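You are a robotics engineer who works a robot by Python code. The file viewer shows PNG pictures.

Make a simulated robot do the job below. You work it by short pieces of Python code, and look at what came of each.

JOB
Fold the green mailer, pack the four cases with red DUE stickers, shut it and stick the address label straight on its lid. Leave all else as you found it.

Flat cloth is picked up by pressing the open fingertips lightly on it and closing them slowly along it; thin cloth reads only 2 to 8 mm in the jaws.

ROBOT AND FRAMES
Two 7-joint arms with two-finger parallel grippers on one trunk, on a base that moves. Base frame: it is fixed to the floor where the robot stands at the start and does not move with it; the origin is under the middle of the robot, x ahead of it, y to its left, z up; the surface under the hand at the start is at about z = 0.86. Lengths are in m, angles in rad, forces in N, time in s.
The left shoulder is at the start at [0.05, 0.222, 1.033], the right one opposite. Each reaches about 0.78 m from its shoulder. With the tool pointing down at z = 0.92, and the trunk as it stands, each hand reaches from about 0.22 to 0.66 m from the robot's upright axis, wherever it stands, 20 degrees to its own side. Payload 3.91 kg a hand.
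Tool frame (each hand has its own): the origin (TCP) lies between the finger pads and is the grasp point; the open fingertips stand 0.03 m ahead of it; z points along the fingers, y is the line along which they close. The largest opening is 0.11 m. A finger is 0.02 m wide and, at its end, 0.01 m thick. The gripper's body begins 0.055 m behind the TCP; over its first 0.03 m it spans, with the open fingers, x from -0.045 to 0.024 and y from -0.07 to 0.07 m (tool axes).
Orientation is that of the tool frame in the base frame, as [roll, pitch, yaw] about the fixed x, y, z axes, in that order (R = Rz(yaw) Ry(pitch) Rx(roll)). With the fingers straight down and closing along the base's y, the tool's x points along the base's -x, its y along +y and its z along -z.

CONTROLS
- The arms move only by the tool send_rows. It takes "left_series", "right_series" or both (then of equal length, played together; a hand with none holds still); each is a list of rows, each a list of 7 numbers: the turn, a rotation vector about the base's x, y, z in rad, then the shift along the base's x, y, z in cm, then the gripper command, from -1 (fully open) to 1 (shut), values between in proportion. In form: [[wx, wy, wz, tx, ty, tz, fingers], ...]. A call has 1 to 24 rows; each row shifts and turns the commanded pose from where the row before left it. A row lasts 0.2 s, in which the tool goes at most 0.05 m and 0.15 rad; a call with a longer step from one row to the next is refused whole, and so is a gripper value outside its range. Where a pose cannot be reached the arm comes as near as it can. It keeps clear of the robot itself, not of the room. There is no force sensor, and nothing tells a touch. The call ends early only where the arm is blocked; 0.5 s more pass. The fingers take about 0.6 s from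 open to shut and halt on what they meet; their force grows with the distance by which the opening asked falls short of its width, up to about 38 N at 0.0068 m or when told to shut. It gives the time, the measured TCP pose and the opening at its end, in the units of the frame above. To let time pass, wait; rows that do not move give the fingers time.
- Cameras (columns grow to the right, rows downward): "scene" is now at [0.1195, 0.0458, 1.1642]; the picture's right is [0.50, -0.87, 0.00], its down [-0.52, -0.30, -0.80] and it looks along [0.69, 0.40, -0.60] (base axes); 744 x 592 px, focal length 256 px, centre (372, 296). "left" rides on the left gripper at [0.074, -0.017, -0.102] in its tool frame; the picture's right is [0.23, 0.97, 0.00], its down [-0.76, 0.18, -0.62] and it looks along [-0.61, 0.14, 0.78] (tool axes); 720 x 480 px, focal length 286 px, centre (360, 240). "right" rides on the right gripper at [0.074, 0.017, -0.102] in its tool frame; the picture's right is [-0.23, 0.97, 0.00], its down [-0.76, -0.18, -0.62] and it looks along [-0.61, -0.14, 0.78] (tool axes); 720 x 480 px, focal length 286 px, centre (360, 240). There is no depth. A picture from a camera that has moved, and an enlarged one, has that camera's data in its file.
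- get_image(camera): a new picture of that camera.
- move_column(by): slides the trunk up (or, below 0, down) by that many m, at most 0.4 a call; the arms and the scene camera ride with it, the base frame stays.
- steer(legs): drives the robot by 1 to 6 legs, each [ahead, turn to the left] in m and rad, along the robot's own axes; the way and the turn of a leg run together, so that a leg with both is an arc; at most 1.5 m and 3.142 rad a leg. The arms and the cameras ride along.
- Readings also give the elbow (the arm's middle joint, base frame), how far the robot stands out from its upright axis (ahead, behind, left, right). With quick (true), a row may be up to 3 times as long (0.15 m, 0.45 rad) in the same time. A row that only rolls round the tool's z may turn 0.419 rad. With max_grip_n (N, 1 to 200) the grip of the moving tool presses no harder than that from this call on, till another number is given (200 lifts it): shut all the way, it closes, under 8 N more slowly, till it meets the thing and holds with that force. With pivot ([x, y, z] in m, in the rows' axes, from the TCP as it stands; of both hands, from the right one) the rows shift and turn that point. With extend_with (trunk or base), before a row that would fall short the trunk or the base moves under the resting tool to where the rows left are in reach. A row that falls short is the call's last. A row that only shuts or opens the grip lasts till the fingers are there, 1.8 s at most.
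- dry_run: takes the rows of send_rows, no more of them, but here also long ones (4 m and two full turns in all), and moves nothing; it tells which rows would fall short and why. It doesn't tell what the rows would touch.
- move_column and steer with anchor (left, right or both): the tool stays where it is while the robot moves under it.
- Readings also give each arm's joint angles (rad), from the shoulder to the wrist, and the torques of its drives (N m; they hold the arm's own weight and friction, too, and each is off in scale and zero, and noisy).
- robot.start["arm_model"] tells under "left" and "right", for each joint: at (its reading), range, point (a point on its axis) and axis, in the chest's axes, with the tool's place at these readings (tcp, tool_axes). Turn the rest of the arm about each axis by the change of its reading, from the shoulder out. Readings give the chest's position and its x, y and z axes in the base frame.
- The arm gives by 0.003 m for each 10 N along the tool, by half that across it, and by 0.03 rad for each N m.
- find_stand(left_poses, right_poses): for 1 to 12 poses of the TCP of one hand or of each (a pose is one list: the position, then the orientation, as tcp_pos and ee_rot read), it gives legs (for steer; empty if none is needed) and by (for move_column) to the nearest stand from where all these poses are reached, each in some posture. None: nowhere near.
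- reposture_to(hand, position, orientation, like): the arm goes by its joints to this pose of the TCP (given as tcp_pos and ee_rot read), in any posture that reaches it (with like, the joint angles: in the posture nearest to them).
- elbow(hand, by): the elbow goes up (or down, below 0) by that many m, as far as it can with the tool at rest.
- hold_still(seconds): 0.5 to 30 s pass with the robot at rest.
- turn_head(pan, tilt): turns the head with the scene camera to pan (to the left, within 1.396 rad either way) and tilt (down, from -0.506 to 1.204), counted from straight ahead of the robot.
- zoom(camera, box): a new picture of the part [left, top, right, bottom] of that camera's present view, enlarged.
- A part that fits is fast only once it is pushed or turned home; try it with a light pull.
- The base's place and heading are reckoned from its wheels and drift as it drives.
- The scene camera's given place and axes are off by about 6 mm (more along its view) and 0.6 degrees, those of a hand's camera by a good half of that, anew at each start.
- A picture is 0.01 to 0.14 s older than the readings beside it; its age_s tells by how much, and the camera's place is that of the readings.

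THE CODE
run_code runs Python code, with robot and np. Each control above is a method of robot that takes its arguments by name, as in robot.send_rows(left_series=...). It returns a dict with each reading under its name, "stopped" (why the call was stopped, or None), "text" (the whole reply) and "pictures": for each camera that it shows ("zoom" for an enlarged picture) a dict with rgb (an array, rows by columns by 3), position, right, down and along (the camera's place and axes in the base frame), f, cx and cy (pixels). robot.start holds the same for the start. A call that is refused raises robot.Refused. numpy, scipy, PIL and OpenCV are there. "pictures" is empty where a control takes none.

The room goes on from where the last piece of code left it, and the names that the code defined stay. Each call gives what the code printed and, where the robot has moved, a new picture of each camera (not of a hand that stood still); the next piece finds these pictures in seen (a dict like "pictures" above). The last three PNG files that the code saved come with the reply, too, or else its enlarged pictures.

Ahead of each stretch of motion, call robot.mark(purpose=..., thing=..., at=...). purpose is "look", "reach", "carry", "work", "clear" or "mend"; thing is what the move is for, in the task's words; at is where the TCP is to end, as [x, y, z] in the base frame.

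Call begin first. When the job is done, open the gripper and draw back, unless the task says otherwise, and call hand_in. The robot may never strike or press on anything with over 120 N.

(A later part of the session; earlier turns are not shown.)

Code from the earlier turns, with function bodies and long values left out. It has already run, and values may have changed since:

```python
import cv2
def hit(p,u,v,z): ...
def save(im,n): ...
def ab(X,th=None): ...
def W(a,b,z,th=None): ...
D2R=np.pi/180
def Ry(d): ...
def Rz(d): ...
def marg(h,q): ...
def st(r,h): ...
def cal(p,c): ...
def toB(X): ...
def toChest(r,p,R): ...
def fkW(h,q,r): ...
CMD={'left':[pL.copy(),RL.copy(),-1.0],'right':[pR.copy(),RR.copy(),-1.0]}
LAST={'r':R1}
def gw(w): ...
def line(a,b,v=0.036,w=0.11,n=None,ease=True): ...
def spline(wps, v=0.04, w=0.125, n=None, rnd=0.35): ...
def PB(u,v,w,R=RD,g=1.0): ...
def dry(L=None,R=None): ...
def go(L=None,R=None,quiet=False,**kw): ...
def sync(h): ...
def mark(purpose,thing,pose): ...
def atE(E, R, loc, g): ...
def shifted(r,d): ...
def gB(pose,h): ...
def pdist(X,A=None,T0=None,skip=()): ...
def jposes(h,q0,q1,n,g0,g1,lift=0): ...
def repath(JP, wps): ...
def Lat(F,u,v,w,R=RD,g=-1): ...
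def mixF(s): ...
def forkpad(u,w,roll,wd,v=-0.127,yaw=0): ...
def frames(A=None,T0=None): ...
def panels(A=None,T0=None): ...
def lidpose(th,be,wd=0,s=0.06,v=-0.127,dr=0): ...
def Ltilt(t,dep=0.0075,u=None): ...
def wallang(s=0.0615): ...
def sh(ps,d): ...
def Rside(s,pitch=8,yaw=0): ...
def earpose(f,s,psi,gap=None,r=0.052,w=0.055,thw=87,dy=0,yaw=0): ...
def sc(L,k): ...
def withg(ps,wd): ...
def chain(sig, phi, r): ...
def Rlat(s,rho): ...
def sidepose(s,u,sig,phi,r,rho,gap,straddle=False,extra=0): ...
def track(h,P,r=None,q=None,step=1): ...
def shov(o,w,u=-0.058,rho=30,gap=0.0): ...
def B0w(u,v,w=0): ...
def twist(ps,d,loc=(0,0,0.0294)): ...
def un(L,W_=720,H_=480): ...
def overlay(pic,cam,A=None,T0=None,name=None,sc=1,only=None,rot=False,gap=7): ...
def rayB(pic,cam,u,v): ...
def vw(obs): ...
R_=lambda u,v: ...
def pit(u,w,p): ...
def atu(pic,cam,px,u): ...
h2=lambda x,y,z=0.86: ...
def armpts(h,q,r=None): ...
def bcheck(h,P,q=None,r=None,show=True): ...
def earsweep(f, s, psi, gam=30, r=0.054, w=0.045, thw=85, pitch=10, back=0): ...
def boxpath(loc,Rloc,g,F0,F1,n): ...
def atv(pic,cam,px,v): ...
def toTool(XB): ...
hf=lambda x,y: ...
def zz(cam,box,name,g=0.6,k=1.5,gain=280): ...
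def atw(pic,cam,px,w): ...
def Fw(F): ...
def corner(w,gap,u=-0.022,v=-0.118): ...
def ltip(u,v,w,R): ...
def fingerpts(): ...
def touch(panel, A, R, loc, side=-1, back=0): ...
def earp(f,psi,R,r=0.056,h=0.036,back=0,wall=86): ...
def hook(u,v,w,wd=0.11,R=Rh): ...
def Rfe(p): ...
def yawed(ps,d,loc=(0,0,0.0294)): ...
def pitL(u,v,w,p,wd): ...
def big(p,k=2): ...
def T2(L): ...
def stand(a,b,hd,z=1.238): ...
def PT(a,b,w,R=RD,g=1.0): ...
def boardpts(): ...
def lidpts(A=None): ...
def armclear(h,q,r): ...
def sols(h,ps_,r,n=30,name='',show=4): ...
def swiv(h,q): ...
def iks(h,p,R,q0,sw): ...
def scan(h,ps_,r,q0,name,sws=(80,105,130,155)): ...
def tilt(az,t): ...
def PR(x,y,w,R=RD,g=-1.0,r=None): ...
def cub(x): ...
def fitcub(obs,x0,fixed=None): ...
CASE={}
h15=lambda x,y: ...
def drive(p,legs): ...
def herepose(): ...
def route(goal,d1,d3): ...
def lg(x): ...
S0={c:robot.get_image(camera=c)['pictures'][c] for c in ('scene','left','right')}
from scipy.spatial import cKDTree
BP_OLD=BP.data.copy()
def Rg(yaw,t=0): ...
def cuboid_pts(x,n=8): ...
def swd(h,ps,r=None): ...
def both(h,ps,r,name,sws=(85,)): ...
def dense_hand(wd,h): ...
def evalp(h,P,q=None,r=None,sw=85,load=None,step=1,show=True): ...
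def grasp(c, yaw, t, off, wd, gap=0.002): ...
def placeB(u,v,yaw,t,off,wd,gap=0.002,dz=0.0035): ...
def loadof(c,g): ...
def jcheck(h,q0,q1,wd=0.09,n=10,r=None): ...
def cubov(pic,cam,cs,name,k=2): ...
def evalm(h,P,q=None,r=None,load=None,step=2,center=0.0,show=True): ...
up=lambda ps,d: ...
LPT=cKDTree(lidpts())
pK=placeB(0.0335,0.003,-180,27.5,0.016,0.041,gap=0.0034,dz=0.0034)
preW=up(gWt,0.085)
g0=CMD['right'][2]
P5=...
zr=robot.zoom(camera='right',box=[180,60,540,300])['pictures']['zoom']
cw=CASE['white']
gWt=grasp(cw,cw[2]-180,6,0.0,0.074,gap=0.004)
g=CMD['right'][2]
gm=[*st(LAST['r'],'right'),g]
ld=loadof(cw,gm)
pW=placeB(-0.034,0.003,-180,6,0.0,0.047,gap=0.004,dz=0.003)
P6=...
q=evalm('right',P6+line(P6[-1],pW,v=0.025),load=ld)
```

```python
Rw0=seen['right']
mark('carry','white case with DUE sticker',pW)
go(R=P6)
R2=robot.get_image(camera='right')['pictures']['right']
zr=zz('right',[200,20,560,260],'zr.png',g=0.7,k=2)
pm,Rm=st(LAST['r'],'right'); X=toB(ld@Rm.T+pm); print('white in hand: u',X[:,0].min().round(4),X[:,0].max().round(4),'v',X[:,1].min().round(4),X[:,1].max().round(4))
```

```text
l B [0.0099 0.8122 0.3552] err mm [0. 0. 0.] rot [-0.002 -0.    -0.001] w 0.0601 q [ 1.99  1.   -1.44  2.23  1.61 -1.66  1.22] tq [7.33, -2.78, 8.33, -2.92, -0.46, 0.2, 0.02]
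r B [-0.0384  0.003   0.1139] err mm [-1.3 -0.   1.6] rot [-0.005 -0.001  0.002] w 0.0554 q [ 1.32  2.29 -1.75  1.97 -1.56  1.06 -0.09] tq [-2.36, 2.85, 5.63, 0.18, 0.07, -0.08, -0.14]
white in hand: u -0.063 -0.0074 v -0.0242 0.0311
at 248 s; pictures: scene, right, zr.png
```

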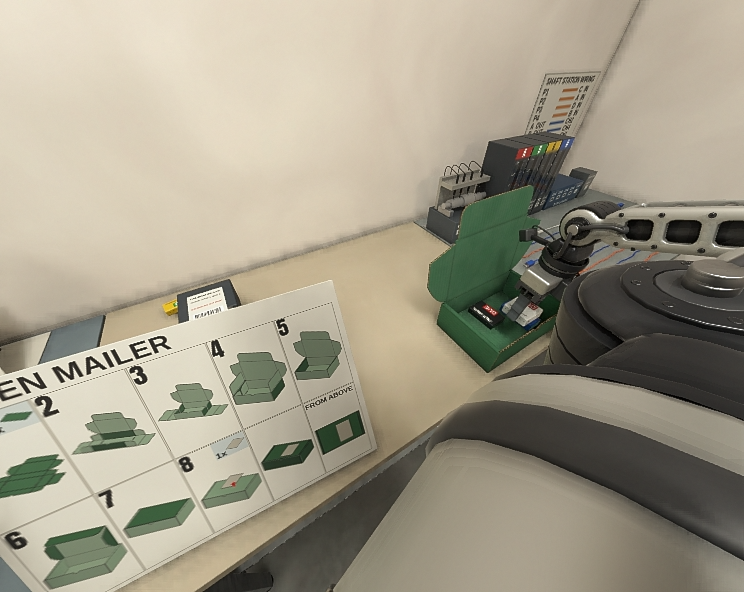

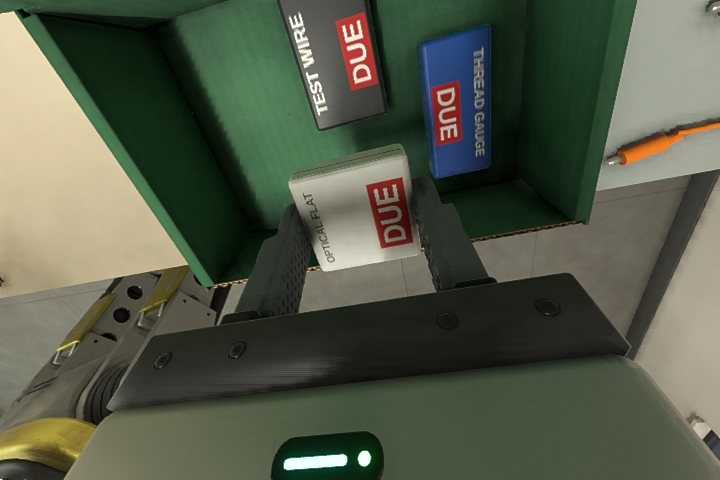

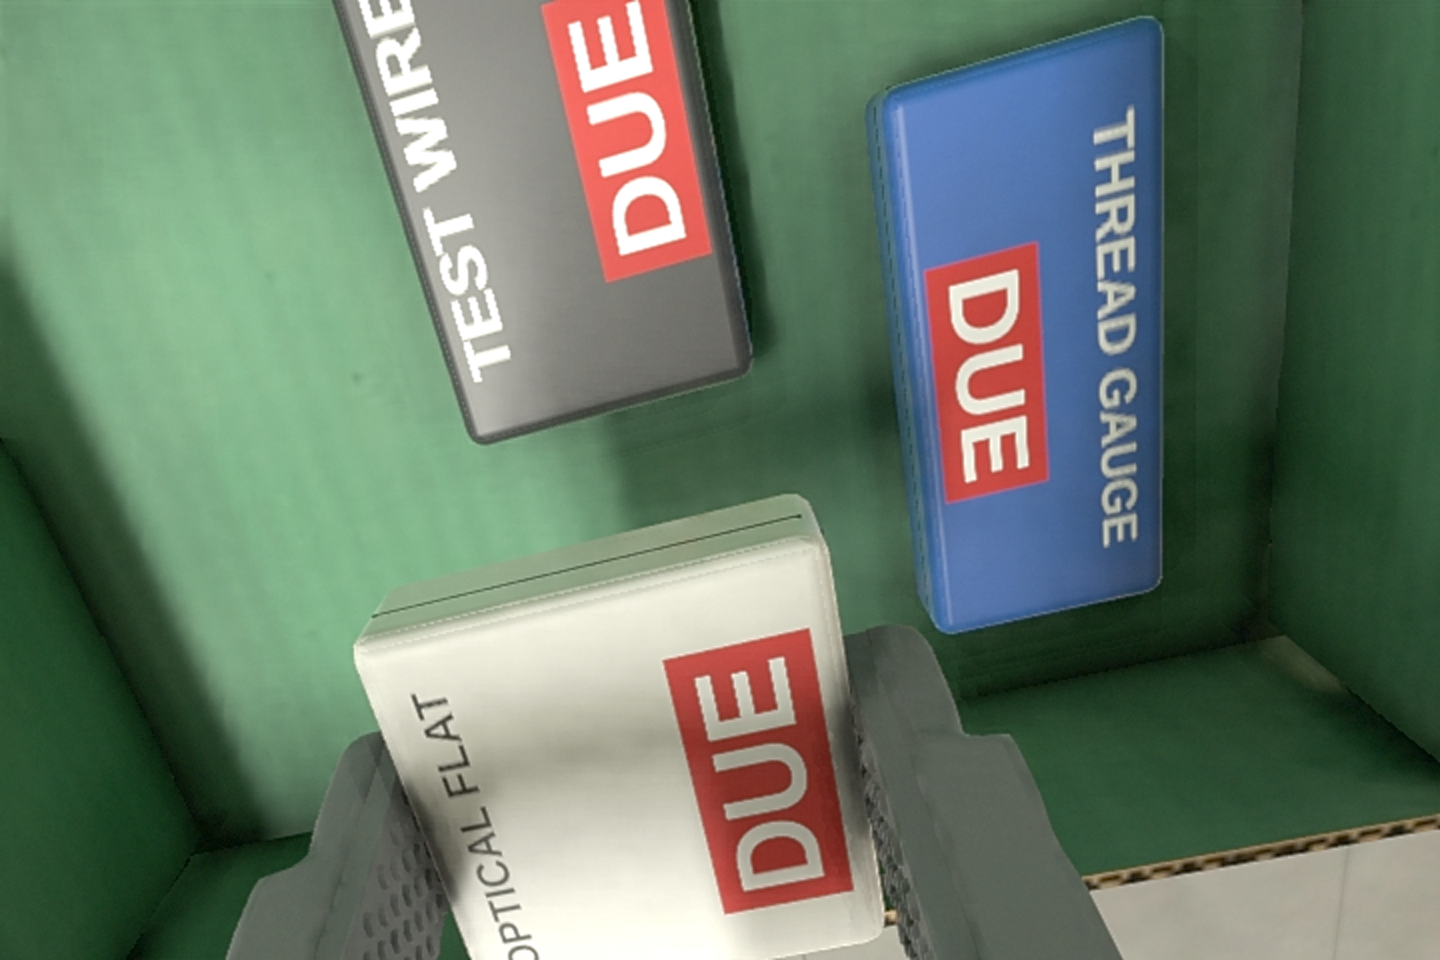

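```python
for nm,px,w in(('black near L',(478,445),0.018),('black near R',(752,374),0.018),('blue far L',(880,90),0.0225),('blue near L',(935,636),0.0225),('blue near R',(1163,586),0.0225),('front floor',(1100,668),0.003),('front top',(1300,845),0.0755)):
    print(nm,np.round(atw(zr,'right',hf(*px),w),4))
wb=X[:,2].max()
for px in((355,650),(825,537),(884,940)): print('white top',np.round(atw(zr,'right',hf(*px),wb),4))
```

```text
black near L [-0.0036  0.0261  0.018 ]
black near R [-0.0031 -0.0225  0.018 ]
blue far L [ 0.0313 -0.0474  0.0225]
blue near L [-0.0542 -0.0474  0.0225]
blue near R [-0.0539 -0.0882  0.0225]
front floor [-0.0766 -0.0828  0.003 ]
front top [-0.0778 -0.0895  0.0755]
white top [-0.0098  0.0319  0.0974]
white top [-0.009  -0.0245  0.0974]
white top [-0.0656 -0.0245  0.0974]
at 248 s; pictures: none, as the robot has not moved
```

```python
pW=placeB(-0.033,0.003,-180,6,0.0,0.047,gap=0.004,dz=0.0035)
go(R=line(CMD['right'],pW,v=0.022),quiet=True)
mark('clear','white case with DUE sticker',up(pW,0.1))
go(R=[withg(pW,0.066)])
```

```text
l B [0.0099 0.8122 0.3551] err mm [ 0.   0.  -0.1] rot [-0.    -0.    -0.004] w 0.0601 q [ 2.    1.   -1.43  2.22  1.61 -1.67  1.22] tq [7.11, -2.06, 8.38, -2.78, -0.44, 0.21, 0.03]
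r B [-0.0354  0.003   0.0382] err mm [ 0.6 -0.   0.4] rot [-0.005 -0.001  0.002] w 0.0663 q [ 1.37  2.16 -2.01  1.87 -1.65  0.85 -0.04] tq [-1.91, 1.46, 4.72, 0.42, -0.01, -0.09, -0.09]
at 250 s; pictures: scene, right
```

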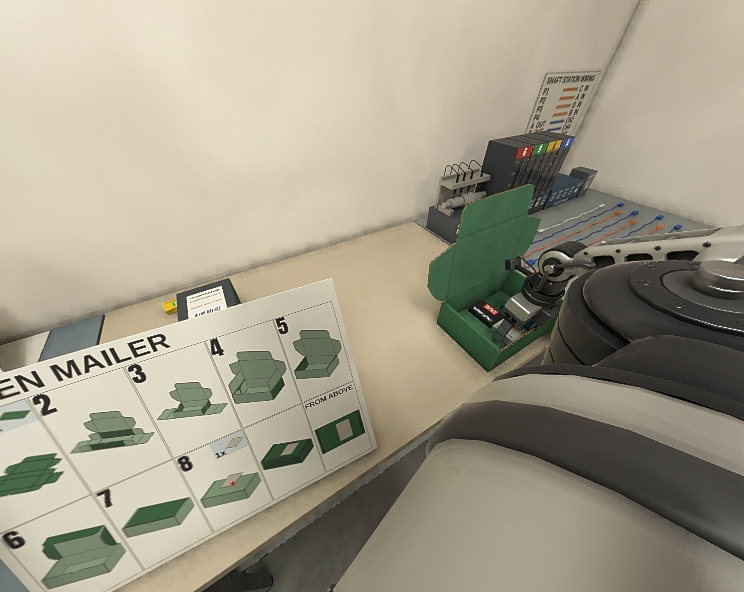

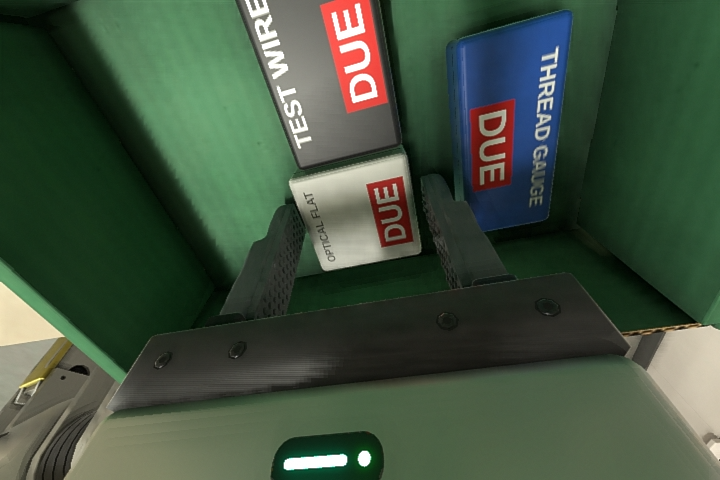

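```python
B0=BP_OLD+W(-0.006,-0.021,0)
plate=[W(*((np.array([0.418,0.416])*(1-t)+np.array([0.608,0.403])*t)*(1-s)+(np.array([0.454,0.841])*(1-t)+np.array([0.645,0.83])*t)*s),0.864) for s in np.linspace(0,1,30) for t in np.linspace(0,1,14)]
strut=[W(0.44+(0.58-0.44)*t+s*(0.625-0.44-(0.58-0.44+0.045)*t),0.62,0.86+0.25*t) for s in np.linspace(0,1,14) for t in np.linspace(0,1,20)]
BP=cKDTree(np.r_[B0,plate,strut])
cy=CASE['yellow']; print(np.round(cy,4))
for hd in(-35,-45,-55,-65):
    rs=stand(0.184,0.538,hd,1.234)
    for t in(0,):
        gY=grasp(cy,cy[2],-t,0.0,0.06,gap=0.003)
        scan('left',gY,rs,[1.4,1.6,-1.8,1.5,1.6,-1.2,1.0],'hd%d t%d'%(hd,t),sws=(110,130,150,170))
```

```text
[  0.8013   0.7516 -42.2196   0.1042   0.0309   0.017 ]
hd-35 t0 sw 110/110 [ 1.35  1.37 -1.82  1.38  1.62 -1.1  -0.12] m 0.75 e 0.000 elb [0.58 0.88 0.35] clr 0.014 0.523
hd-35 t0 sw 130/125 [ 1.9   1.27 -2.57  1.37  1.84 -0.93 -0.16] m 0.00 e 0.000 elb [0.6  0.86 0.39] clr 0.043 0.523
hd-35 t0 sw 150/125 [ 1.89  1.26 -2.57  1.37  1.85 -0.93 -0.16] m 0.00 e 0.002 elb [0.6  0.86 0.39] clr 0.044 0.523
hd-35 t0 sw 170/126 [ 1.88  1.25 -2.57  1.36  1.87 -0.93 -0.17] m 0.00 e 0.003 elb [0.6  0.86 0.39] clr 0.044 0.523
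hd-45 t0 sw 110/110 [ 1.89  1.68 -2.37  1.48  1.58 -1.09 -0.14] m 0.20 e 0.000 elb [0.58 0.88 0.35] clr 0.015 0.486
hd-45 t0 sw 130/129 [-0.21  1.73 -0.54  1.47  1.86 -0.86 -0.19] m 0.84 e 0.000 elb [0.6  0.85 0.41] clr 0.054 0.486
hd-45 t0 sw 150/149 [-0.61  1.94 -0.41  1.48  2.24 -0.65 -0.35] m 0.54 e 0.000 elb [0.63 0.81 0.45] clr 0.083 0.486
hd-45 t0 sw 170/169 [-0.83  2.15 -0.48  1.48  2.8  -0.5  -0.7 ] m 0.07 e 0.000 elb [0.65 0.75 0.47] clr 0.100 0.486
hd-55 t0 sw 110/110 [ 1.65  1.95 -2.12  1.52  1.57 -1.09 -0.2 ] m 0.44 e 0.000 elb [0.57 0.86 0.36] clr 0.012 0.449
hd-55 t0 sw 130/129 [ 0.97  1.87 -1.74  1.52  1.84 -0.85 -0.24] m 0.70 e 0.000 elb [0.6  0.84 0.41] clr 0.054 0.449
hd-55 t0 sw 150/149 [ 0.17  1.89 -1.23  1.52  2.21 -0.63 -0.4 ] m 0.65 e 0.000 elb [0.63 0.8  0.45] clr 0.085 0.449
hd-55 t0 sw 170/169 [-0.41  2.   -0.95  1.52  2.78 -0.48 -0.77] m 0.08 e 0.000 elb [0.65 0.74 0.47] clr 0.105 0.449
hd-65 t0 sw 110/110 [ 1.62  2.22 -2.09  1.51  1.57 -1.09 -0.3 ] m 0.35 e 0.000 elb [0.56 0.84 0.36] clr 0.008 0.412
hd-65 t0 sw 130/129 [ 1.25  2.1  -2.04  1.51  1.85 -0.85 -0.34] m 0.46 e 0.000 elb [0.59 0.82 0.41] clr 0.051 0.412
hd-65 t0 sw 150/149 [ 0.78  2.01 -1.88  1.51  2.22 -0.63 -0.5 ] m 0.55 e 0.000 elb [0.62 0.78 0.45] clr 0.083 0.412
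hd-65 t0 sw 170/169 [ 0.21  1.97 -1.62  1.51  2.78 -0.48 -0.87] m 0.08 e 0.000 elb [0.65 0.72 0.47] clr 0.105 0.412
at 250 s; pictures: none, as the robot has not moved
```

```python
def SP(s,u,v,w,p,wd): return atE([u,v,w],Rside(s,p),(0,0,0.0294),gw(wd))
KL=[('place',PB(0.008,0.063,0.037,Rg(0),0)),('sweep0',SP(1,0.125,0.15,0.165,50,0.04)),('sweep1',SP(1,0.07,0.115,0.165,42,0.04)),('pinch',SP(1,0.087,0.07,0.165,35,0.0)),('push0',SP(1,0.15,0.03,0.275,55,0.06)),('push1',SP(1,-0.02,0.03,0.19,60,0.09)),('push2',SP(1,-0.04,0.03,0.077,60,0.09))]
KR=[('hold',SP(-1,0.092,-0.097,0.19,30,0.0)),('out',SP(-1,0.11,-0.185,0.19,35,0.04)),('sweep0',SP(-1,0.125,-0.15,0.165,40,0.04)),('pinch',SP(-1,0.087,-0.07,0.165,35,0.0)),('stop',SP(-1,0.15,0.0,0.045,55,0.11))]
def standeval(rs,show=False,swL=100,swR=90):
    out={}
    for h,KK,q0,sw in(('left',KL,[1.4,0.5,-1.5,1.6,1.8,-1.3,1.2],swL),('right',KR,[1.4,0.7,-1.5,1.5,-0.9,1.2,-1.5],swR)):
        q=np.array(q0); m=9; cb_=9; em=0
        for n,ps in KK:
            q,e=iks(h,*toChest(rs,ps[0],ps[1]),q,sw); c=armclear(h,q,rs); m=min(m,marg(h,q)); cb_=min(cb_,c[0]); em=max(em,e)
            if show: print(h[0],'%-7s'%n,np.round(q,2),'sw %d m %.2f e %.3f'%(swiv(h,q),marg(h,q),e),'elb',np.round(ab(fkW(h,q,rs)[2][3])-[0,0,0.86],2),'clr %.3f %.3f'%c)
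        out[h]=(round(m,2),round(cb_,3),round(em,3))
    return out
for a_ in(0.10,0.14,0.18):
    for b_,hd in((-0.06,0),(0.0,0),(0.06,-10),(0.12,-20),(-0.06,10)):
        print(a_,b_,hd,standeval(stand(a_,b_,hd,1.234)))
standeval(stand(0.14,-0.02,0,1.234),True)
```

```text
0.1 -0.06 0 {'left': (np.float64(0.29), np.float64(0.053), np.float64(0.0)), 'right': (np.float64(0.46), np.float64(0.462), np.float64(0.0))}
0.1 0.0 0 {'left': (np.float64(0.2), np.float64(0.047), np.float64(0.0)), 'right': (np.float64(0.64), np.float64(0.462), np.float64(0.0))}
0.1 0.06 -10 {'left': (np.float64(0.0), np.float64(0.038), np.float64(0.006)), 'right': (np.float64(0.44), np.float64(0.462), np.float64(0.0))}
0.1 0.12 -20 {'left': (np.float64(0.0), np.float64(0.025), np.float64(0.035)), 'right': (np.float64(0.1), np.float64(0.454), np.float64(0.014))}
0.1 -0.06 10 {'left': (np.float64(0.25), np.float64(0.057), np.float64(0.0)), 'right': (np.float64(0.79), np.float64(0.462), np.float64(0.0))}
0.14 -0.06 0 {'left': (np.float64(0.28), np.float64(0.05), np.float64(0.0)), 'right': (np.float64(0.59), np.float64(0.462), np.float64(0.0))}
0.14 0.0 0 {'left': (np.float64(0.03), np.float64(0.044), np.float64(0.0)), 'right': (np.float64(0.76), np.float64(0.462), np.float64(0.0))}
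0.14 0.06 -10 {'left': (np.float64(0.0), np.float64(0.031), np.float64(0.008)), 'right': (np.float64(0.62), np.float64(0.462), np.float64(0.0))}
0.14 0.12 -20 {'left': (np.float64(0.0), np.float64(0.017), np.float64(0.056)), 'right': (np.float64(0.4), np.float64(0.462), np.float64(0.0))}
0.14 -0.06 10 {'left': (np.float64(0.29), np.float64(0.053), np.float64(0.0)), 'right': (np.float64(0.63), np.float64(0.462), np.float64(0.0))}
0.18 -0.06 0 {'left': (np.float64(0.12), np.float64(0.048), np.float64(0.0)), 'right': (np.float64(0.63), np.float64(0.462), np.float64(0.0))}
0.18 0.0 0 {'left': (np.float64(0.0), np.float64(0.041), np.float64(0.005)), 'right': (np.float64(0.61), np.float64(0.462), np.float64(0.0))}
0.18 0.06 -10 {'left': (np.float64(0.0), np.float64(0.025), np.float64(0.053)), 'right': (np.float64(0.74), np.float64(0.462), np.float64(0.0))}
0.18 0.12 -20 {'left': (np.float64(0.0), np.float64(0.011), np.float64(0.075)), 'right': (np.float64(0.53), np.float64(0.462), np.float64(0.0))}
0.18 -0.06 10 {'left': (np.float64(0.28), np.float64(0.05), np.float64(0.0)), 'right': (np.float64(0.47), np.float64(0.462), np.float64(0.0))}
l place   [ 1.44  0.56 -1.93  1.9   1.32 -1.21  1.42] sw 99 m 0.61 e 0.000 elb [0.45 0.34 0.33] clr 0.097 0.033
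l sweep0  [ 1.66  0.98 -1.84  1.52  2.3  -1.08  1.88] sw 99 m 0.56 e 0.000 elb [0.37 0.44 0.39] clr 0.046 0.124
l sweep1  [ 1.64  1.1  -1.87  1.79  2.36 -0.91  1.89] sw 99 m 0.50 e 0.000 elb [0.34 0.46 0.38] clr 0.051 0.099
l pinch   [ 1.56  0.99 -1.83  1.72  2.5  -0.82  1.8 ] sw 99 m 0.37 e 0.000 elb [0.37 0.44 0.37] clr 0.053 0.063
l push0   [ 1.88  0.63 -1.78  1.42  2.28 -1.17  2.26] sw 99 m 0.59 e 0.000 elb [0.43 0.36 0.45] clr 0.164 0.126
l push1   [ 1.84  0.91 -1.85  2.22  1.84 -0.92  2.79] sw 100 m 0.21 e 0.000 elb [0.38 0.43 0.42] clr 0.166 0.103
l push2   [ 1.53  0.89 -1.94  2.22  1.43 -0.76  2.88] sw 99 m 0.12 e 0.000 elb [0.39 0.42 0.36] clr 0.126 0.088
r hold    [ 1.38  0.89 -1.55  1.7  -0.75  0.83 -1.21] sw 89 m 0.81 e 0.000 elb [ 0.39 -0.46  0.34] clr 0.617 0.095
r out     [ 1.4   1.   -1.52  1.56 -0.75  1.07 -1.31] sw 90 m 0.94 e 0.000 elb [ 0.37 -0.48  0.34] clr 0.696 0.167
r sweep0  [ 1.4   0.87 -1.54  1.52 -0.87  1.01 -1.21] sw 90 m 0.99 e 0.000 elb [ 0.39 -0.46  0.34] clr 0.650 0.126
r pinch   [ 1.38  0.81 -1.58  1.72 -0.92  0.78 -1.06] sw 90 m 0.79 e 0.000 elb [ 0.41 -0.44  0.33] clr 0.579 0.063
r stop    [ 1.31  0.31 -1.66  1.19 -1.27  0.88 -0.89] sw 90 m 0.71 e 0.000 elb [ 0.47 -0.31  0.3 ] clr 0.462 -0.016
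at 250 s; pictures: none, as the robot has not moved
```

```python
g0=CMD['right'][2]
trR=PR(0.20,-0.45,0.33,Rside(-1,58),gw(0.04))
P7=spline([CMD['right'],up(CMD['right'],0.085),PB(-0.04,0.04,0.2,Rg(-150,-5),g0),trR],w=0.135,v=0.04)
q=evalm('right',P7,step=3); d=dry(R=P7)
# sweep of both arms while the base turns right by 70 deg
def sweep(qs,poses,wd={'left':0.06,'right':0.04},z=1.234):
    for a_,b_,hd in poses:
        rs=stand(a_,b_,hd,z); s='%.2f %.2f %4d'%(a_,b_,hd)
        for h,q in qs.items():
            p,R,_=fkW(h,q,rs); X=dense_hand(wd[h],h)@R.T+p
            s+=' | %s hand brd %.3f lid %.3f arm %.3f %.3f'%(h[0],BP.query(X)[0].min(),LPT.query(X)[0].min(),*armclear(h,q,rs))
        print(s)
sweep({'left':np.array(LAST['r']['left_joint angles']),'right':q},[(0.184,0.538,hd) for hd in range(15,-60,-10)])
```

```text
0 [0.468 0.022 0.065] [ 1.35  2.21 -1.91  1.91 -1.61  0.93 -0.06] sw 114 m 0.35 e 0.000 | hand brd 0.318 lid 0.029 | arm 0.248 0.099
 3 [0.467 0.031 0.142] [ 1.31  2.32 -1.64  2.01 -1.5   1.16 -0.21] sw 106 m 0.24 e 0.000 | hand brd 0.309 lid 0.033 | arm 0.248 0.108
 6 [0.464 0.057 0.195] [ 1.31  2.37 -1.46  2.09 -1.4   1.34 -0.52] sw 101 m 0.20 e 0.000 | hand brd 0.297 lid 0.036 | arm 0.248 0.125
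 9 [0.472 0.084 0.233] [ 1.36  2.35 -1.34  2.06 -1.21  1.49 -0.87] sw 94 m 0.22 e 0.000 | hand brd 0.272 lid 0.064 | arm 0.248 0.140
12 [0.481 0.111 0.269] [ 1.42  2.26 -1.25  2.   -1.05  1.65 -1.15] sw 88 m 0.30 e 0.000 | hand brd 0.268 lid 0.060 | arm 0.248 0.147
15 [0.489 0.136 0.302] [ 1.45  2.15 -1.18  1.93 -0.92  1.8  -1.35] sw 82 m 0.21 e 0.000 | hand brd 0.252 lid 0.061 | arm 0.248 0.152
18 [0.496 0.157 0.33 ] [ 1.48  2.03 -1.11  1.87 -0.82  1.92 -1.49] sw 78 m 0.08 e 0.000 | hand brd 0.227 lid 0.073 | arm 0.248 0.157
n 19 min marg 0.08 maxerr 0.000 hand brd 0.227 lid 0.029 arm brd 0.248 lid 0.099
every row is in reach
0.18 0.54   15 | l hand brd 0.087 lid 0.600 arm 0.255 0.660 | r hand brd 0.228 lid 0.075 arm 0.250 0.160
0.18 0.54    5 | l hand brd 0.066 lid 0.544 arm 0.231 0.612 | r hand brd 0.298 lid 0.129 arm 0.285 0.208
0.18 0.54   -5 | l hand brd 0.060 lid 0.485 arm 0.199 0.562 | r hand brd 0.365 lid 0.209 arm 0.319 0.280
0.18 0.54  -15 | l hand brd 0.064 lid 0.415 arm 0.164 0.511 | r hand brd 0.428 lid 0.262 arm 0.353 0.366
0.18 0.54  -25 | l hand brd 0.067 lid 0.344 arm 0.127 0.461 | r hand brd 0.485 lid 0.315 arm 0.385 0.395
0.18 0.54  -35 | l hand brd 0.065 lid 0.275 arm 0.112 0.414 | r hand brd 0.537 lid 0.379 arm 0.415 0.424
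0.18 0.54  -45 | l hand brd 0.065 lid 0.215 arm 0.103 0.371 | r hand brd 0.583 lid 0.446 arm 0.442 0.456
0.18 0.54  -55 | l hand brd 0.085 lid 0.174 arm 0.097 0.327 | r hand brd 0.624 lid 0.514 arm 0.467 0.488
at 250 s; pictures: scene
```

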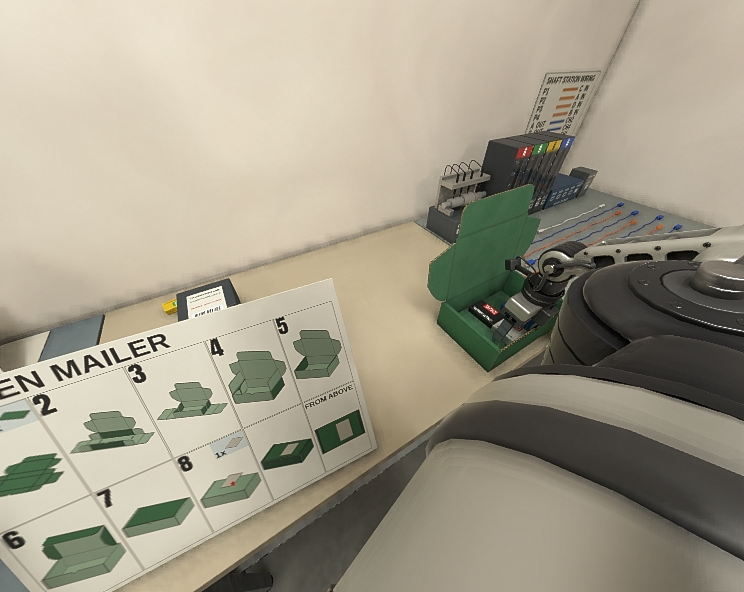

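```python
trR=PR(0.21,-0.45,0.325,Ry(-14)@Rside(-1,66),gw(0.04))
P7=spline([CMD['right'],up(CMD['right'],0.085),PB(-0.044,0.04,0.2,Rg(-150,-5),g0),trR],w=0.135,v=0.04)
q=evalm('right',P7,show=False); print(np.round(q,2))
mark('clear','white case with DUE sticker',trR)
go(R=P7)
rs=stand(0.184,0.538,-55,1.234); gY=grasp(cy,cy[2],0,0.0,0.06,gap=0.003); preY=up(gY,0.11)
q1,e_=iks('left',*toChest(rs,preY[0],preY[1]),[0.2,1.9,-1.2,1.5,2.2,-0.7,-0.4],148); print(np.round(q1,2),e_)
jcheck('left',np.array(LAST['r']['left_joint angles']),q1,0.06,r=rs)
evalm('left',line(preY,gY,v=0.025),q1,rs,step=1)
```

```text
n 19 min marg 0.17 maxerr 0.000 hand brd 0.223 lid 0.029 arm brd 0.248 lid 0.099
[ 1.55  2.14 -1.13  2.01 -0.93  1.73 -1.59]
l B [0.0098 0.8121 0.3552] err mm [-0.1 -0.1  0. ] rot [-0.    -0.    -0.004] w 0.0601 q [ 2.    1.   -1.44  2.22  1.61 -1.67  1.22] tq [7.19, -2.2, 8.37, -2.78, -0.47, 0.22, 0.04]
r B [0.0026 0.1404 0.3249] err mm [-0.5  0.1  0.1] rot [0.003 0.001 0.001] w 0.0402 q [ 1.54  2.14 -1.13  2.01 -0.92  1.72 -1.6 ] tq [0.26, 0.28, 5.05, -0.67, 0.45, -0.17, -0.15]
[ 0.25  2.16 -1.19  1.64  2.32 -0.81 -0.46] 3.8188733547502175e-13
0.0 [0.57  0.336 0.357] hand-board 0.084 lid 0.173 arm 0.097 0.326 sw 88
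0.1 [0.589 0.345 0.31 ] hand-board 0.059 lid 0.146 arm 0.076 0.294 sw 84
0.2 [0.607 0.362 0.266] hand-board 0.051 lid 0.139 arm 0.062 0.275 sw 83
0.3 [0.626 0.386 0.223] hand-board 0.033 lid 0.154 arm 0.049 0.266 sw 85
0.4 [0.647 0.419 0.184] hand-board 0.021 lid 0.187 arm 0.045 0.279 sw 89
0.5 [0.669 0.461 0.15 ] hand-board 0.028 lid 0.228 arm 0.051 0.312 sw 96
0.6 [0.693 0.512 0.122] hand-board 0.053 lid 0.282 arm 0.066 0.360 sw 105
0.7 [0.718 0.571 0.105] hand-board 0.056 lid 0.342 arm 0.076 0.413 sw 115
0.8 [0.744 0.633 0.102] hand-board 0.081 lid 0.404 arm 0.089 0.449 sw 126
0.9 [0.771 0.696 0.114] hand-board 0.090 lid 0.461 arm 0.109 0.449 sw 137
1.0 [0.801 0.752 0.142] hand-board 0.103 lid 0.511 arm 0.135 0.449 sw 147
 0 [0.801 0.752 0.126] [ 0.23  2.13 -1.2   1.63  2.31 -0.77 -0.45] sw 148 m 0.44 e 0.000 | hand brd 0.103 lid 0.511 | arm 0.126 0.449
 1 [0.801 0.752 0.101] [ 0.21  2.07 -1.21  1.61  2.29 -0.72 -0.44] sw 149 m 0.50 e 0.000 | hand brd 0.107 lid 0.511 | arm 0.115 0.449
 2 [0.801 0.752 0.074] [ 0.19  2.   -1.22  1.58  2.26 -0.68 -0.43] sw 150 m 0.57 e 0.000 | hand brd 0.117 lid 0.511 | arm 0.104 0.449
 3 [0.801 0.752 0.049] [ 0.17  1.94 -1.22  1.55  2.24 -0.64 -0.42] sw 150 m 0.62 e 0.000 | hand brd 0.130 lid 0.512 | arm 0.093 0.449
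 4 [0.801 0.752 0.032] [ 0.15  1.89 -1.22  1.52  2.22 -0.62 -0.41] sw 150 m 0.64 e 0.000 | hand brd 0.130 lid 0.513 | arm 0.086 0.449
n 5 min marg 0.44 maxerr 0.000 hand brd 0.103 lid 0.511 arm brd 0.086 lid 0.449
at 254 s; pictures: scene, right
```

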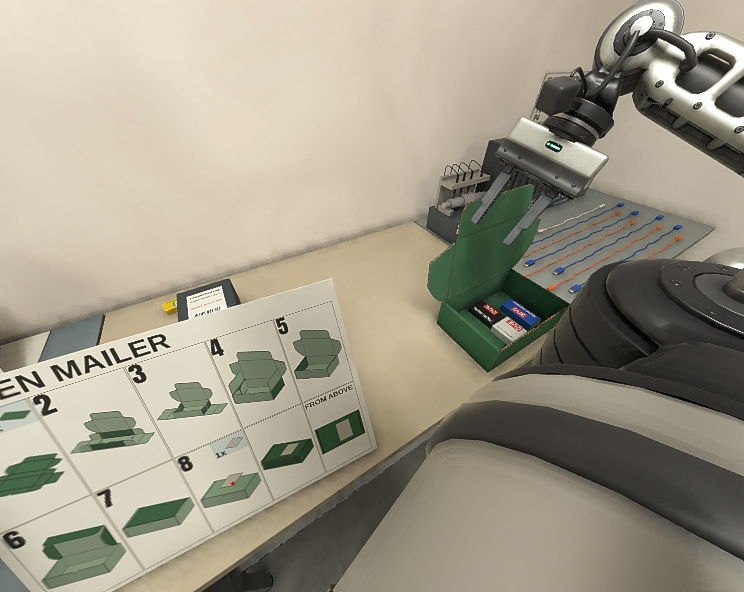

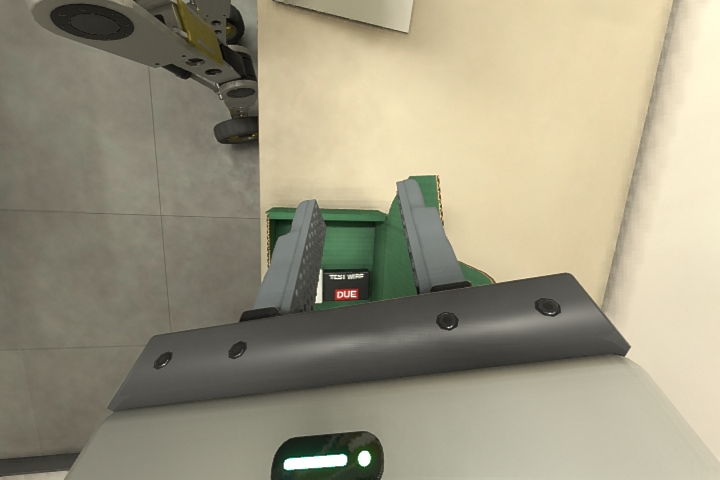

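```python
zw=zz('right',[0,0,300,200],'zw.png',g=0.6,k=2)
print(robot.start.keys()); print(robot.start['text'][:1500]); print(LAST['r']['stands out'])
```

```text
dict_keys(['stopped', 'text', 't', 'left_tcp_pos', 'left_ee_rot', 'left_grip_width', 'left_joint angles', 'left_joint torques', 'left_elbow', 'right_tcp_pos', 'right_ee_rot', 'right_grip_width', 'right_joint angles', 'right_joint torques', 'right_elbow', 'trunk travel left (down, up)', 'robot x, y, heading', 'stands out', 'chest position', 'chest axes', 'head pan, tilt', 'pictures', 'arm_model'])
t: 0.0
left_tcp_pos: [0.2948, 0.4169, 1.0212]
left_ee_rot: [-3.141, 0.001, 3.142]
left_grip_width: 0.1098
left_joint angles: [0.351, 1.759, 0.154, 1.96, 1.955, -1.96, 0.445]
left_joint torques: [4.16, 8.81, 8.53, -1.97, 0.13, 0.1, 0.01]
left_elbow: [0.0479, 0.5135, 1.0933]
right_tcp_pos: [0.405, 0.0047, 1.0737]
right_ee_rot: [3.14, 0.001, -3.141]
right_grip_width: 0.11
right_joint angles: [1.902, 0.138, -1.216, 1.372, -1.3, 2.011, -1.787]
right_joint torques: [13.69, 0.99, 4.79, -1.08, 0.01, 0.0, -0.08]
right_elbow: [0.3298, -0.245, 1.1353]
trunk travel left (down, up): [-0.275, 0.207]
robot x, y, heading: [0.0013, 0.0029, -0.001]
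stands out: [0.448, 0.293, 0.579, 0.312]
chest position: [0.0, 0.0001, 1.0328]
chest axes: [[1.0, 0.0, 0.0], [0.0, 1.0, 0.0], [0.0, 0.0, 1.0]]
head pan, tilt: [0.524, 0.641]
[0.41, 0.293, 0.523, 0.573]
at 254 s; pictures: zw.png
```

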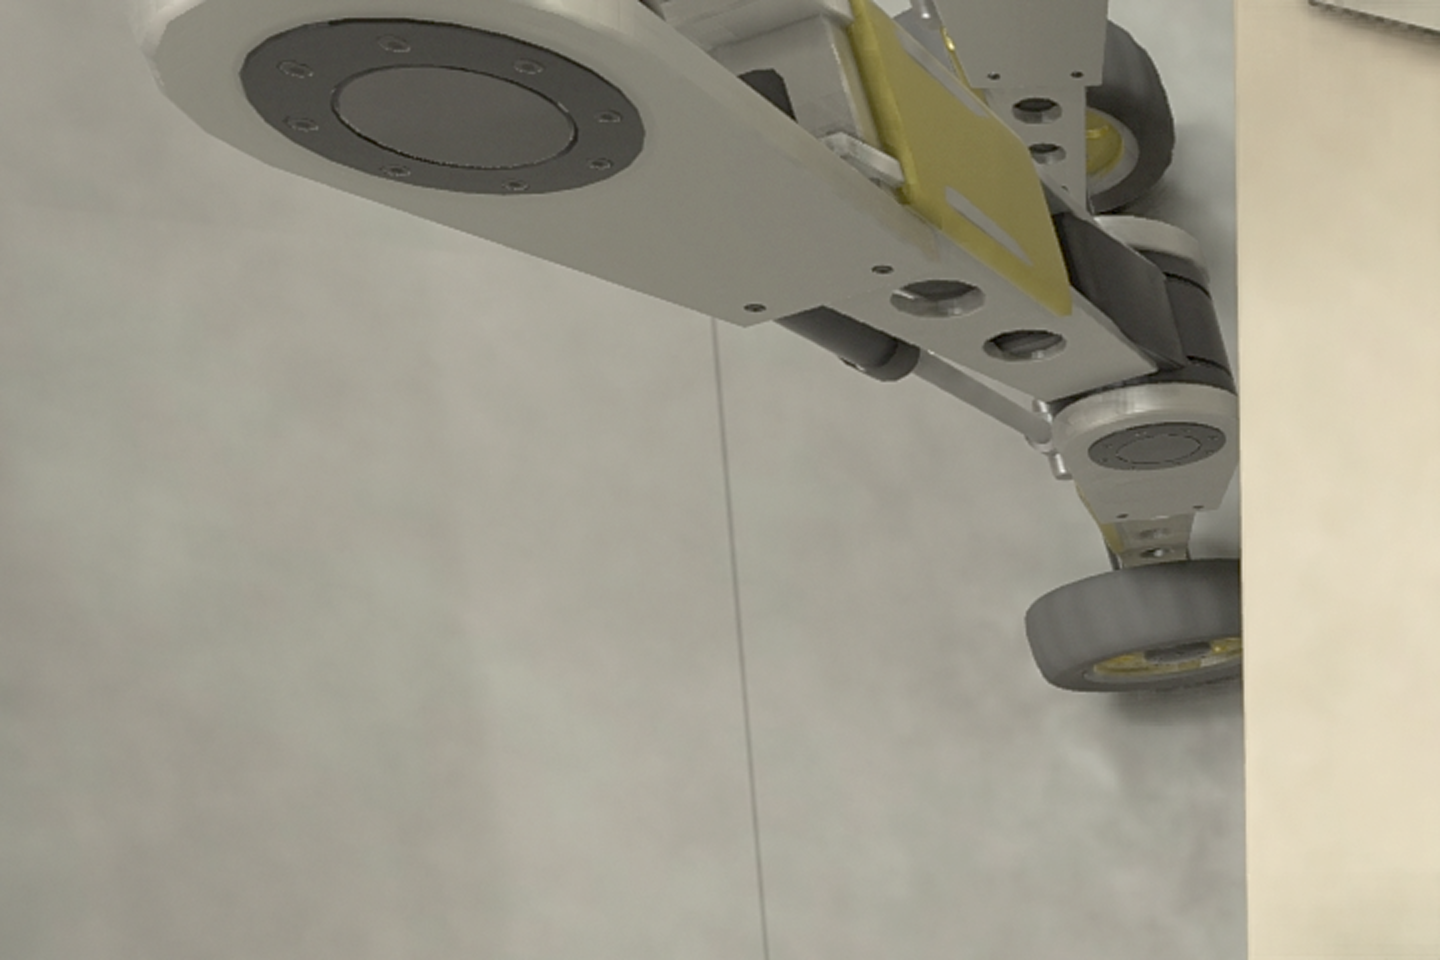

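```python
pc=cal(zw,'right'); X0,Y0,th0=LAST['r']['robot x, y, heading']
def toR(X): return (np.array(X)-[X0,Y0,0])@Rz(th0/D2R)
for nm,px,zs in(('wheelR hub',(1175,655),(0.06,0.09,0.12)),('wheelR rear',(1027,630),(0.06,0.09,0.12)),('wheelL hub',(1085,140),(0.06,0.09,0.12)),('wheelL front',(1175,130),(0.06,0.09,0.12)),('kneeR',(1157,446),(0.3,0.35,0.4,0.45)),('kneeR front',(1238,400),(0.3,0.35,0.4,0.45)),('hipR',(455,115),(0.6,0.7,0.8))):
    print(nm,[ (np.round(toR(hit(pc,*hf(*px),z)),3).tolist()) for z in zs])
# same features in the earlier scene picture (s0): knees at the lower edge
pc0=cal(S0['scene'],'scene')
for px in((635,1113),(848,1113)): print([np.round(toR(hit(pc0,*hf(*px),z)),3).tolist() for z in(0.3,0.35,0.4,0.45)])
save(cv2.resize(np.clip((R2['rgb'][150:480,0:330]/255.)**0.5*270,0,255).astype(np.uint8),None,fx=3,fy=3,interpolation=cv2.INTER_CUBIC),'legs.png')
```

```text
wheelR hub [[-0.038, -0.187, 0.06], [-0.033, -0.193, 0.09], [-0.027, -0.198, 0.12]]
wheelR rear [[-0.146, -0.147, 0.06], [-0.138, -0.153, 0.09], [-0.13, -0.159, 0.12]]
wheelL hub [[0.005, 0.189, 0.06], [0.01, 0.174, 0.09], [0.014, 0.16, 0.12]]
wheelL front [[0.073, 0.186, 0.06], [0.076, 0.171, 0.09], [0.079, 0.157, 0.12]]
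kneeR [[0.033, -0.104, 0.3], [0.041, -0.12, 0.35], [0.049, -0.135, 0.4], [0.057, -0.151, 0.45]]
kneeR front [[0.091, -0.086, 0.3], [0.096, -0.103, 0.35], [0.102, -0.119, 0.4], [0.107, -0.135, 0.45]]
hipR [[-0.156, -0.028, 0.6], [-0.106, -0.082, 0.7], [-0.057, -0.137, 0.8]]
[[0.101, 0.151, 0.3], [0.102, 0.144, 0.35], [0.104, 0.137, 0.4], [0.105, 0.129, 0.45]]
[[0.1, -0.155, 0.3], [0.102, -0.148, 0.35], [0.103, -0.14, 0.4], [0.105, -0.133, 0.45]]
at 254 s; pictures: legs.png
```

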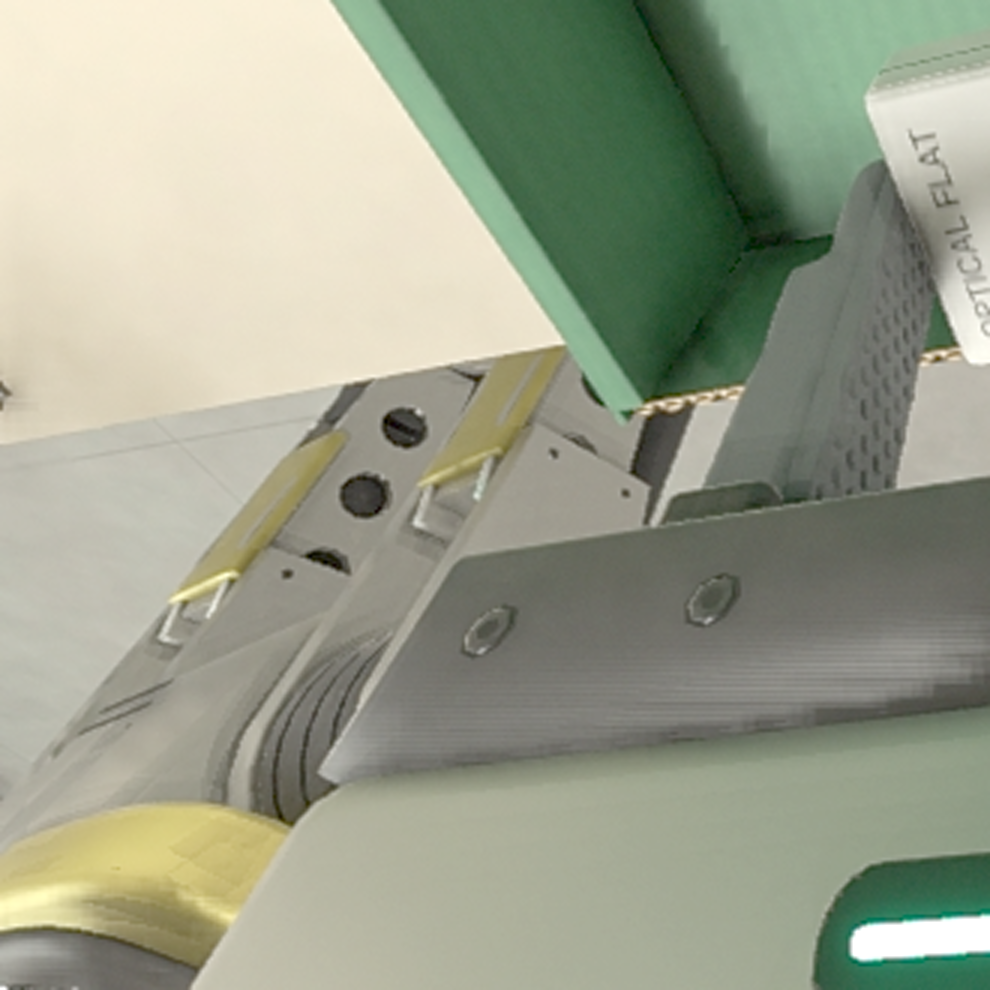

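```python
legs=[[-0.03,-72*D2R]]; print(np.round(drive(herepose(),legs)[-1],3))
robot.mark(purpose='reach',thing='yellow case with DUE sticker',at=[float(t) for t in gY[0]])
r=robot.steer(legs=legs); LAST['r']=r; print(r['stopped']); sync('left'); sync('right'); p=herepose(); print(np.round([p[0],p[1],p[2]/D2R],3),r['t'],r['chest position'])
```

```text
[ 0.158  0.548 -0.989]
None
[  0.155   0.549 -55.612] 257.6 [0.026, 0.5691, 1.2326]
at 258 s; pictures: scene, right, left
```

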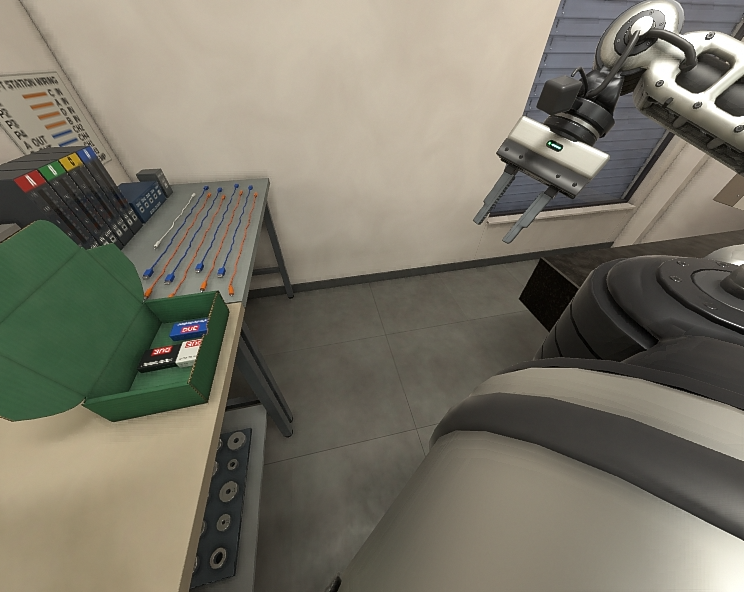

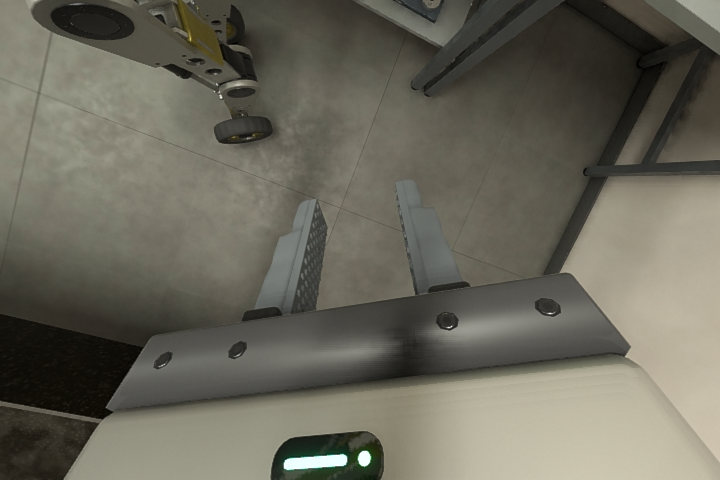

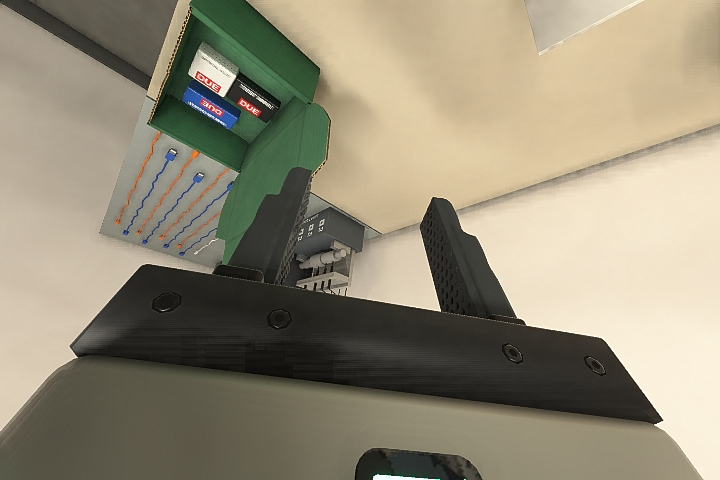

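```python
S2=seen['scene']; overlay(S2,'scene',name='ov.png',sc=2,only=['sL','sR','front','fL','tuck','lid'])
pc=cal(seen['left'],'left'); print('board top corner',np.round(ab(hit(pc,538,54,0.86+0.267)),3),np.round(ab(hit(pc,640,0,0.86+0.267)),3))
pc=cal(S2,'scene'); print('dark thing',[np.round(ab(hit(pc,519,300,z)),2).tolist() for z in(0,0.4,0.7)],[np.round(ab(hit(pc,540,258,z)),2).tolist() for z in(0,0.4,0.7)], 'wall foot',np.round(ab(hit(pc,400,278,0)),2))
pc=cal(seen['right'],'right'); print('dark thing r',[np.round(ab(hit(pc,140,345,z)),2).tolist() for z in(0,0.4,0.7)])
gl=gw(0.06); gY=grasp(cy,cy[2],0,0.0,0.06,gap=0.003); preY=up(gY,0.11)
P=spline([CMD['left'],PT(0.70,0.50,0.35,Rg(-48,18),gl),PT(0.77,0.68,0.29,Rg(-44,8),gl),up(gY,0.2)],w=0.13,v=0.042)
q=evalm('left',P+line(P[-1],gY),step=2)
```

```text
board top corner [0.568 0.411 1.127] [0.571 0.446 1.127]
dark thing [[-1.22, -0.72, 0.0], [-0.81, -0.38, 0.4], [-0.5, -0.13, 0.7]] [[-1.74, -1.18, 0.0], [-1.18, -0.71, 0.4], [-0.76, -0.35, 0.7]] wall foot [-0.4  -1.15  0.  ]
dark thing r [[-1.07, 0.63, 0.0], [-0.77, 0.48, 0.4], [-0.54, 0.37, 0.7]]
 0 [0.563 0.362 0.355] [ 2.    1.1  -1.43  2.23  1.64 -1.68  1.15] sw 85 m 0.28 e 0.000 | hand brd 0.066 lid 0.190 | arm 0.096 0.345
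 2 [0.612 0.411 0.353] [ 2.    1.31 -1.42  2.21  1.67 -1.73  0.95] sw 79 m 0.28 e 0.000 | hand brd 0.059 lid 0.218 | arm 0.082 0.371
 4 [0.667 0.467 0.351] [ 2.    1.5  -1.42  2.12  1.67 -1.79  0.72] sw 72 m 0.21 e 0.000 | hand brd 0.084 lid 0.269 | arm 0.068 0.406
 6 [0.713 0.534 0.339] [ 2.    1.67 -1.42  2.01  1.65 -1.86  0.49] sw 68 m 0.15 e 0.000 | hand brd 0.114 lid 0.335 | arm 0.050 0.447
 8 [0.742 0.608 0.314] [ 1.98  1.84 -1.43  1.92  1.6  -1.9   0.25] sw 65 m 0.10 e 0.000 | hand brd 0.123 lid 0.404 | arm 0.031 0.465
10 [0.769 0.677 0.289] [ 1.95  1.94 -1.45  1.78  1.53 -1.92  0.02] sw 65 m 0.09 e 0.000 | hand brd 0.119 lid 0.463 | arm 0.033 0.465
12 [0.792 0.73  0.25 ] [ 1.9   1.97 -1.52  1.61  1.46 -1.88 -0.16] sw 70 m 0.12 e 0.000 | hand brd 0.116 lid 0.503 | arm 0.035 0.465
14 [0.801 0.752 0.208] [ 1.87  1.99 -1.63  1.54  1.44 -1.78 -0.23] sw 76 m 0.23 e 0.000 | hand brd 0.108 lid 0.517 | arm 0.031 0.465
16 [0.801 0.752 0.132] [ 1.87  2.01 -1.87  1.53  1.45 -1.54 -0.23] sw 86 m 0.47 e 0.000 | hand brd 0.103 lid 0.511 | arm 0.011 0.465
18 [0.801 0.752 0.056] [ 1.9   1.97 -2.15  1.45  1.48 -1.28 -0.24] sw 97 m 0.42 e 0.000 | hand brd 0.126 lid 0.512 | arm -0.008 0.465
19 [0.801 0.752 0.032] [ 1.92  1.94 -2.26  1.41  1.5  -1.2  -0.24] sw 101 m 0.31 e 0.000 | hand brd 0.130 lid 0.513 | arm -0.013 0.465
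n 20 min marg 0.09 maxerr 0.000 hand brd 0.059 lid 0.190 arm brd -0.013 lid 0.345
at 258 s; pictures: ov.png
```

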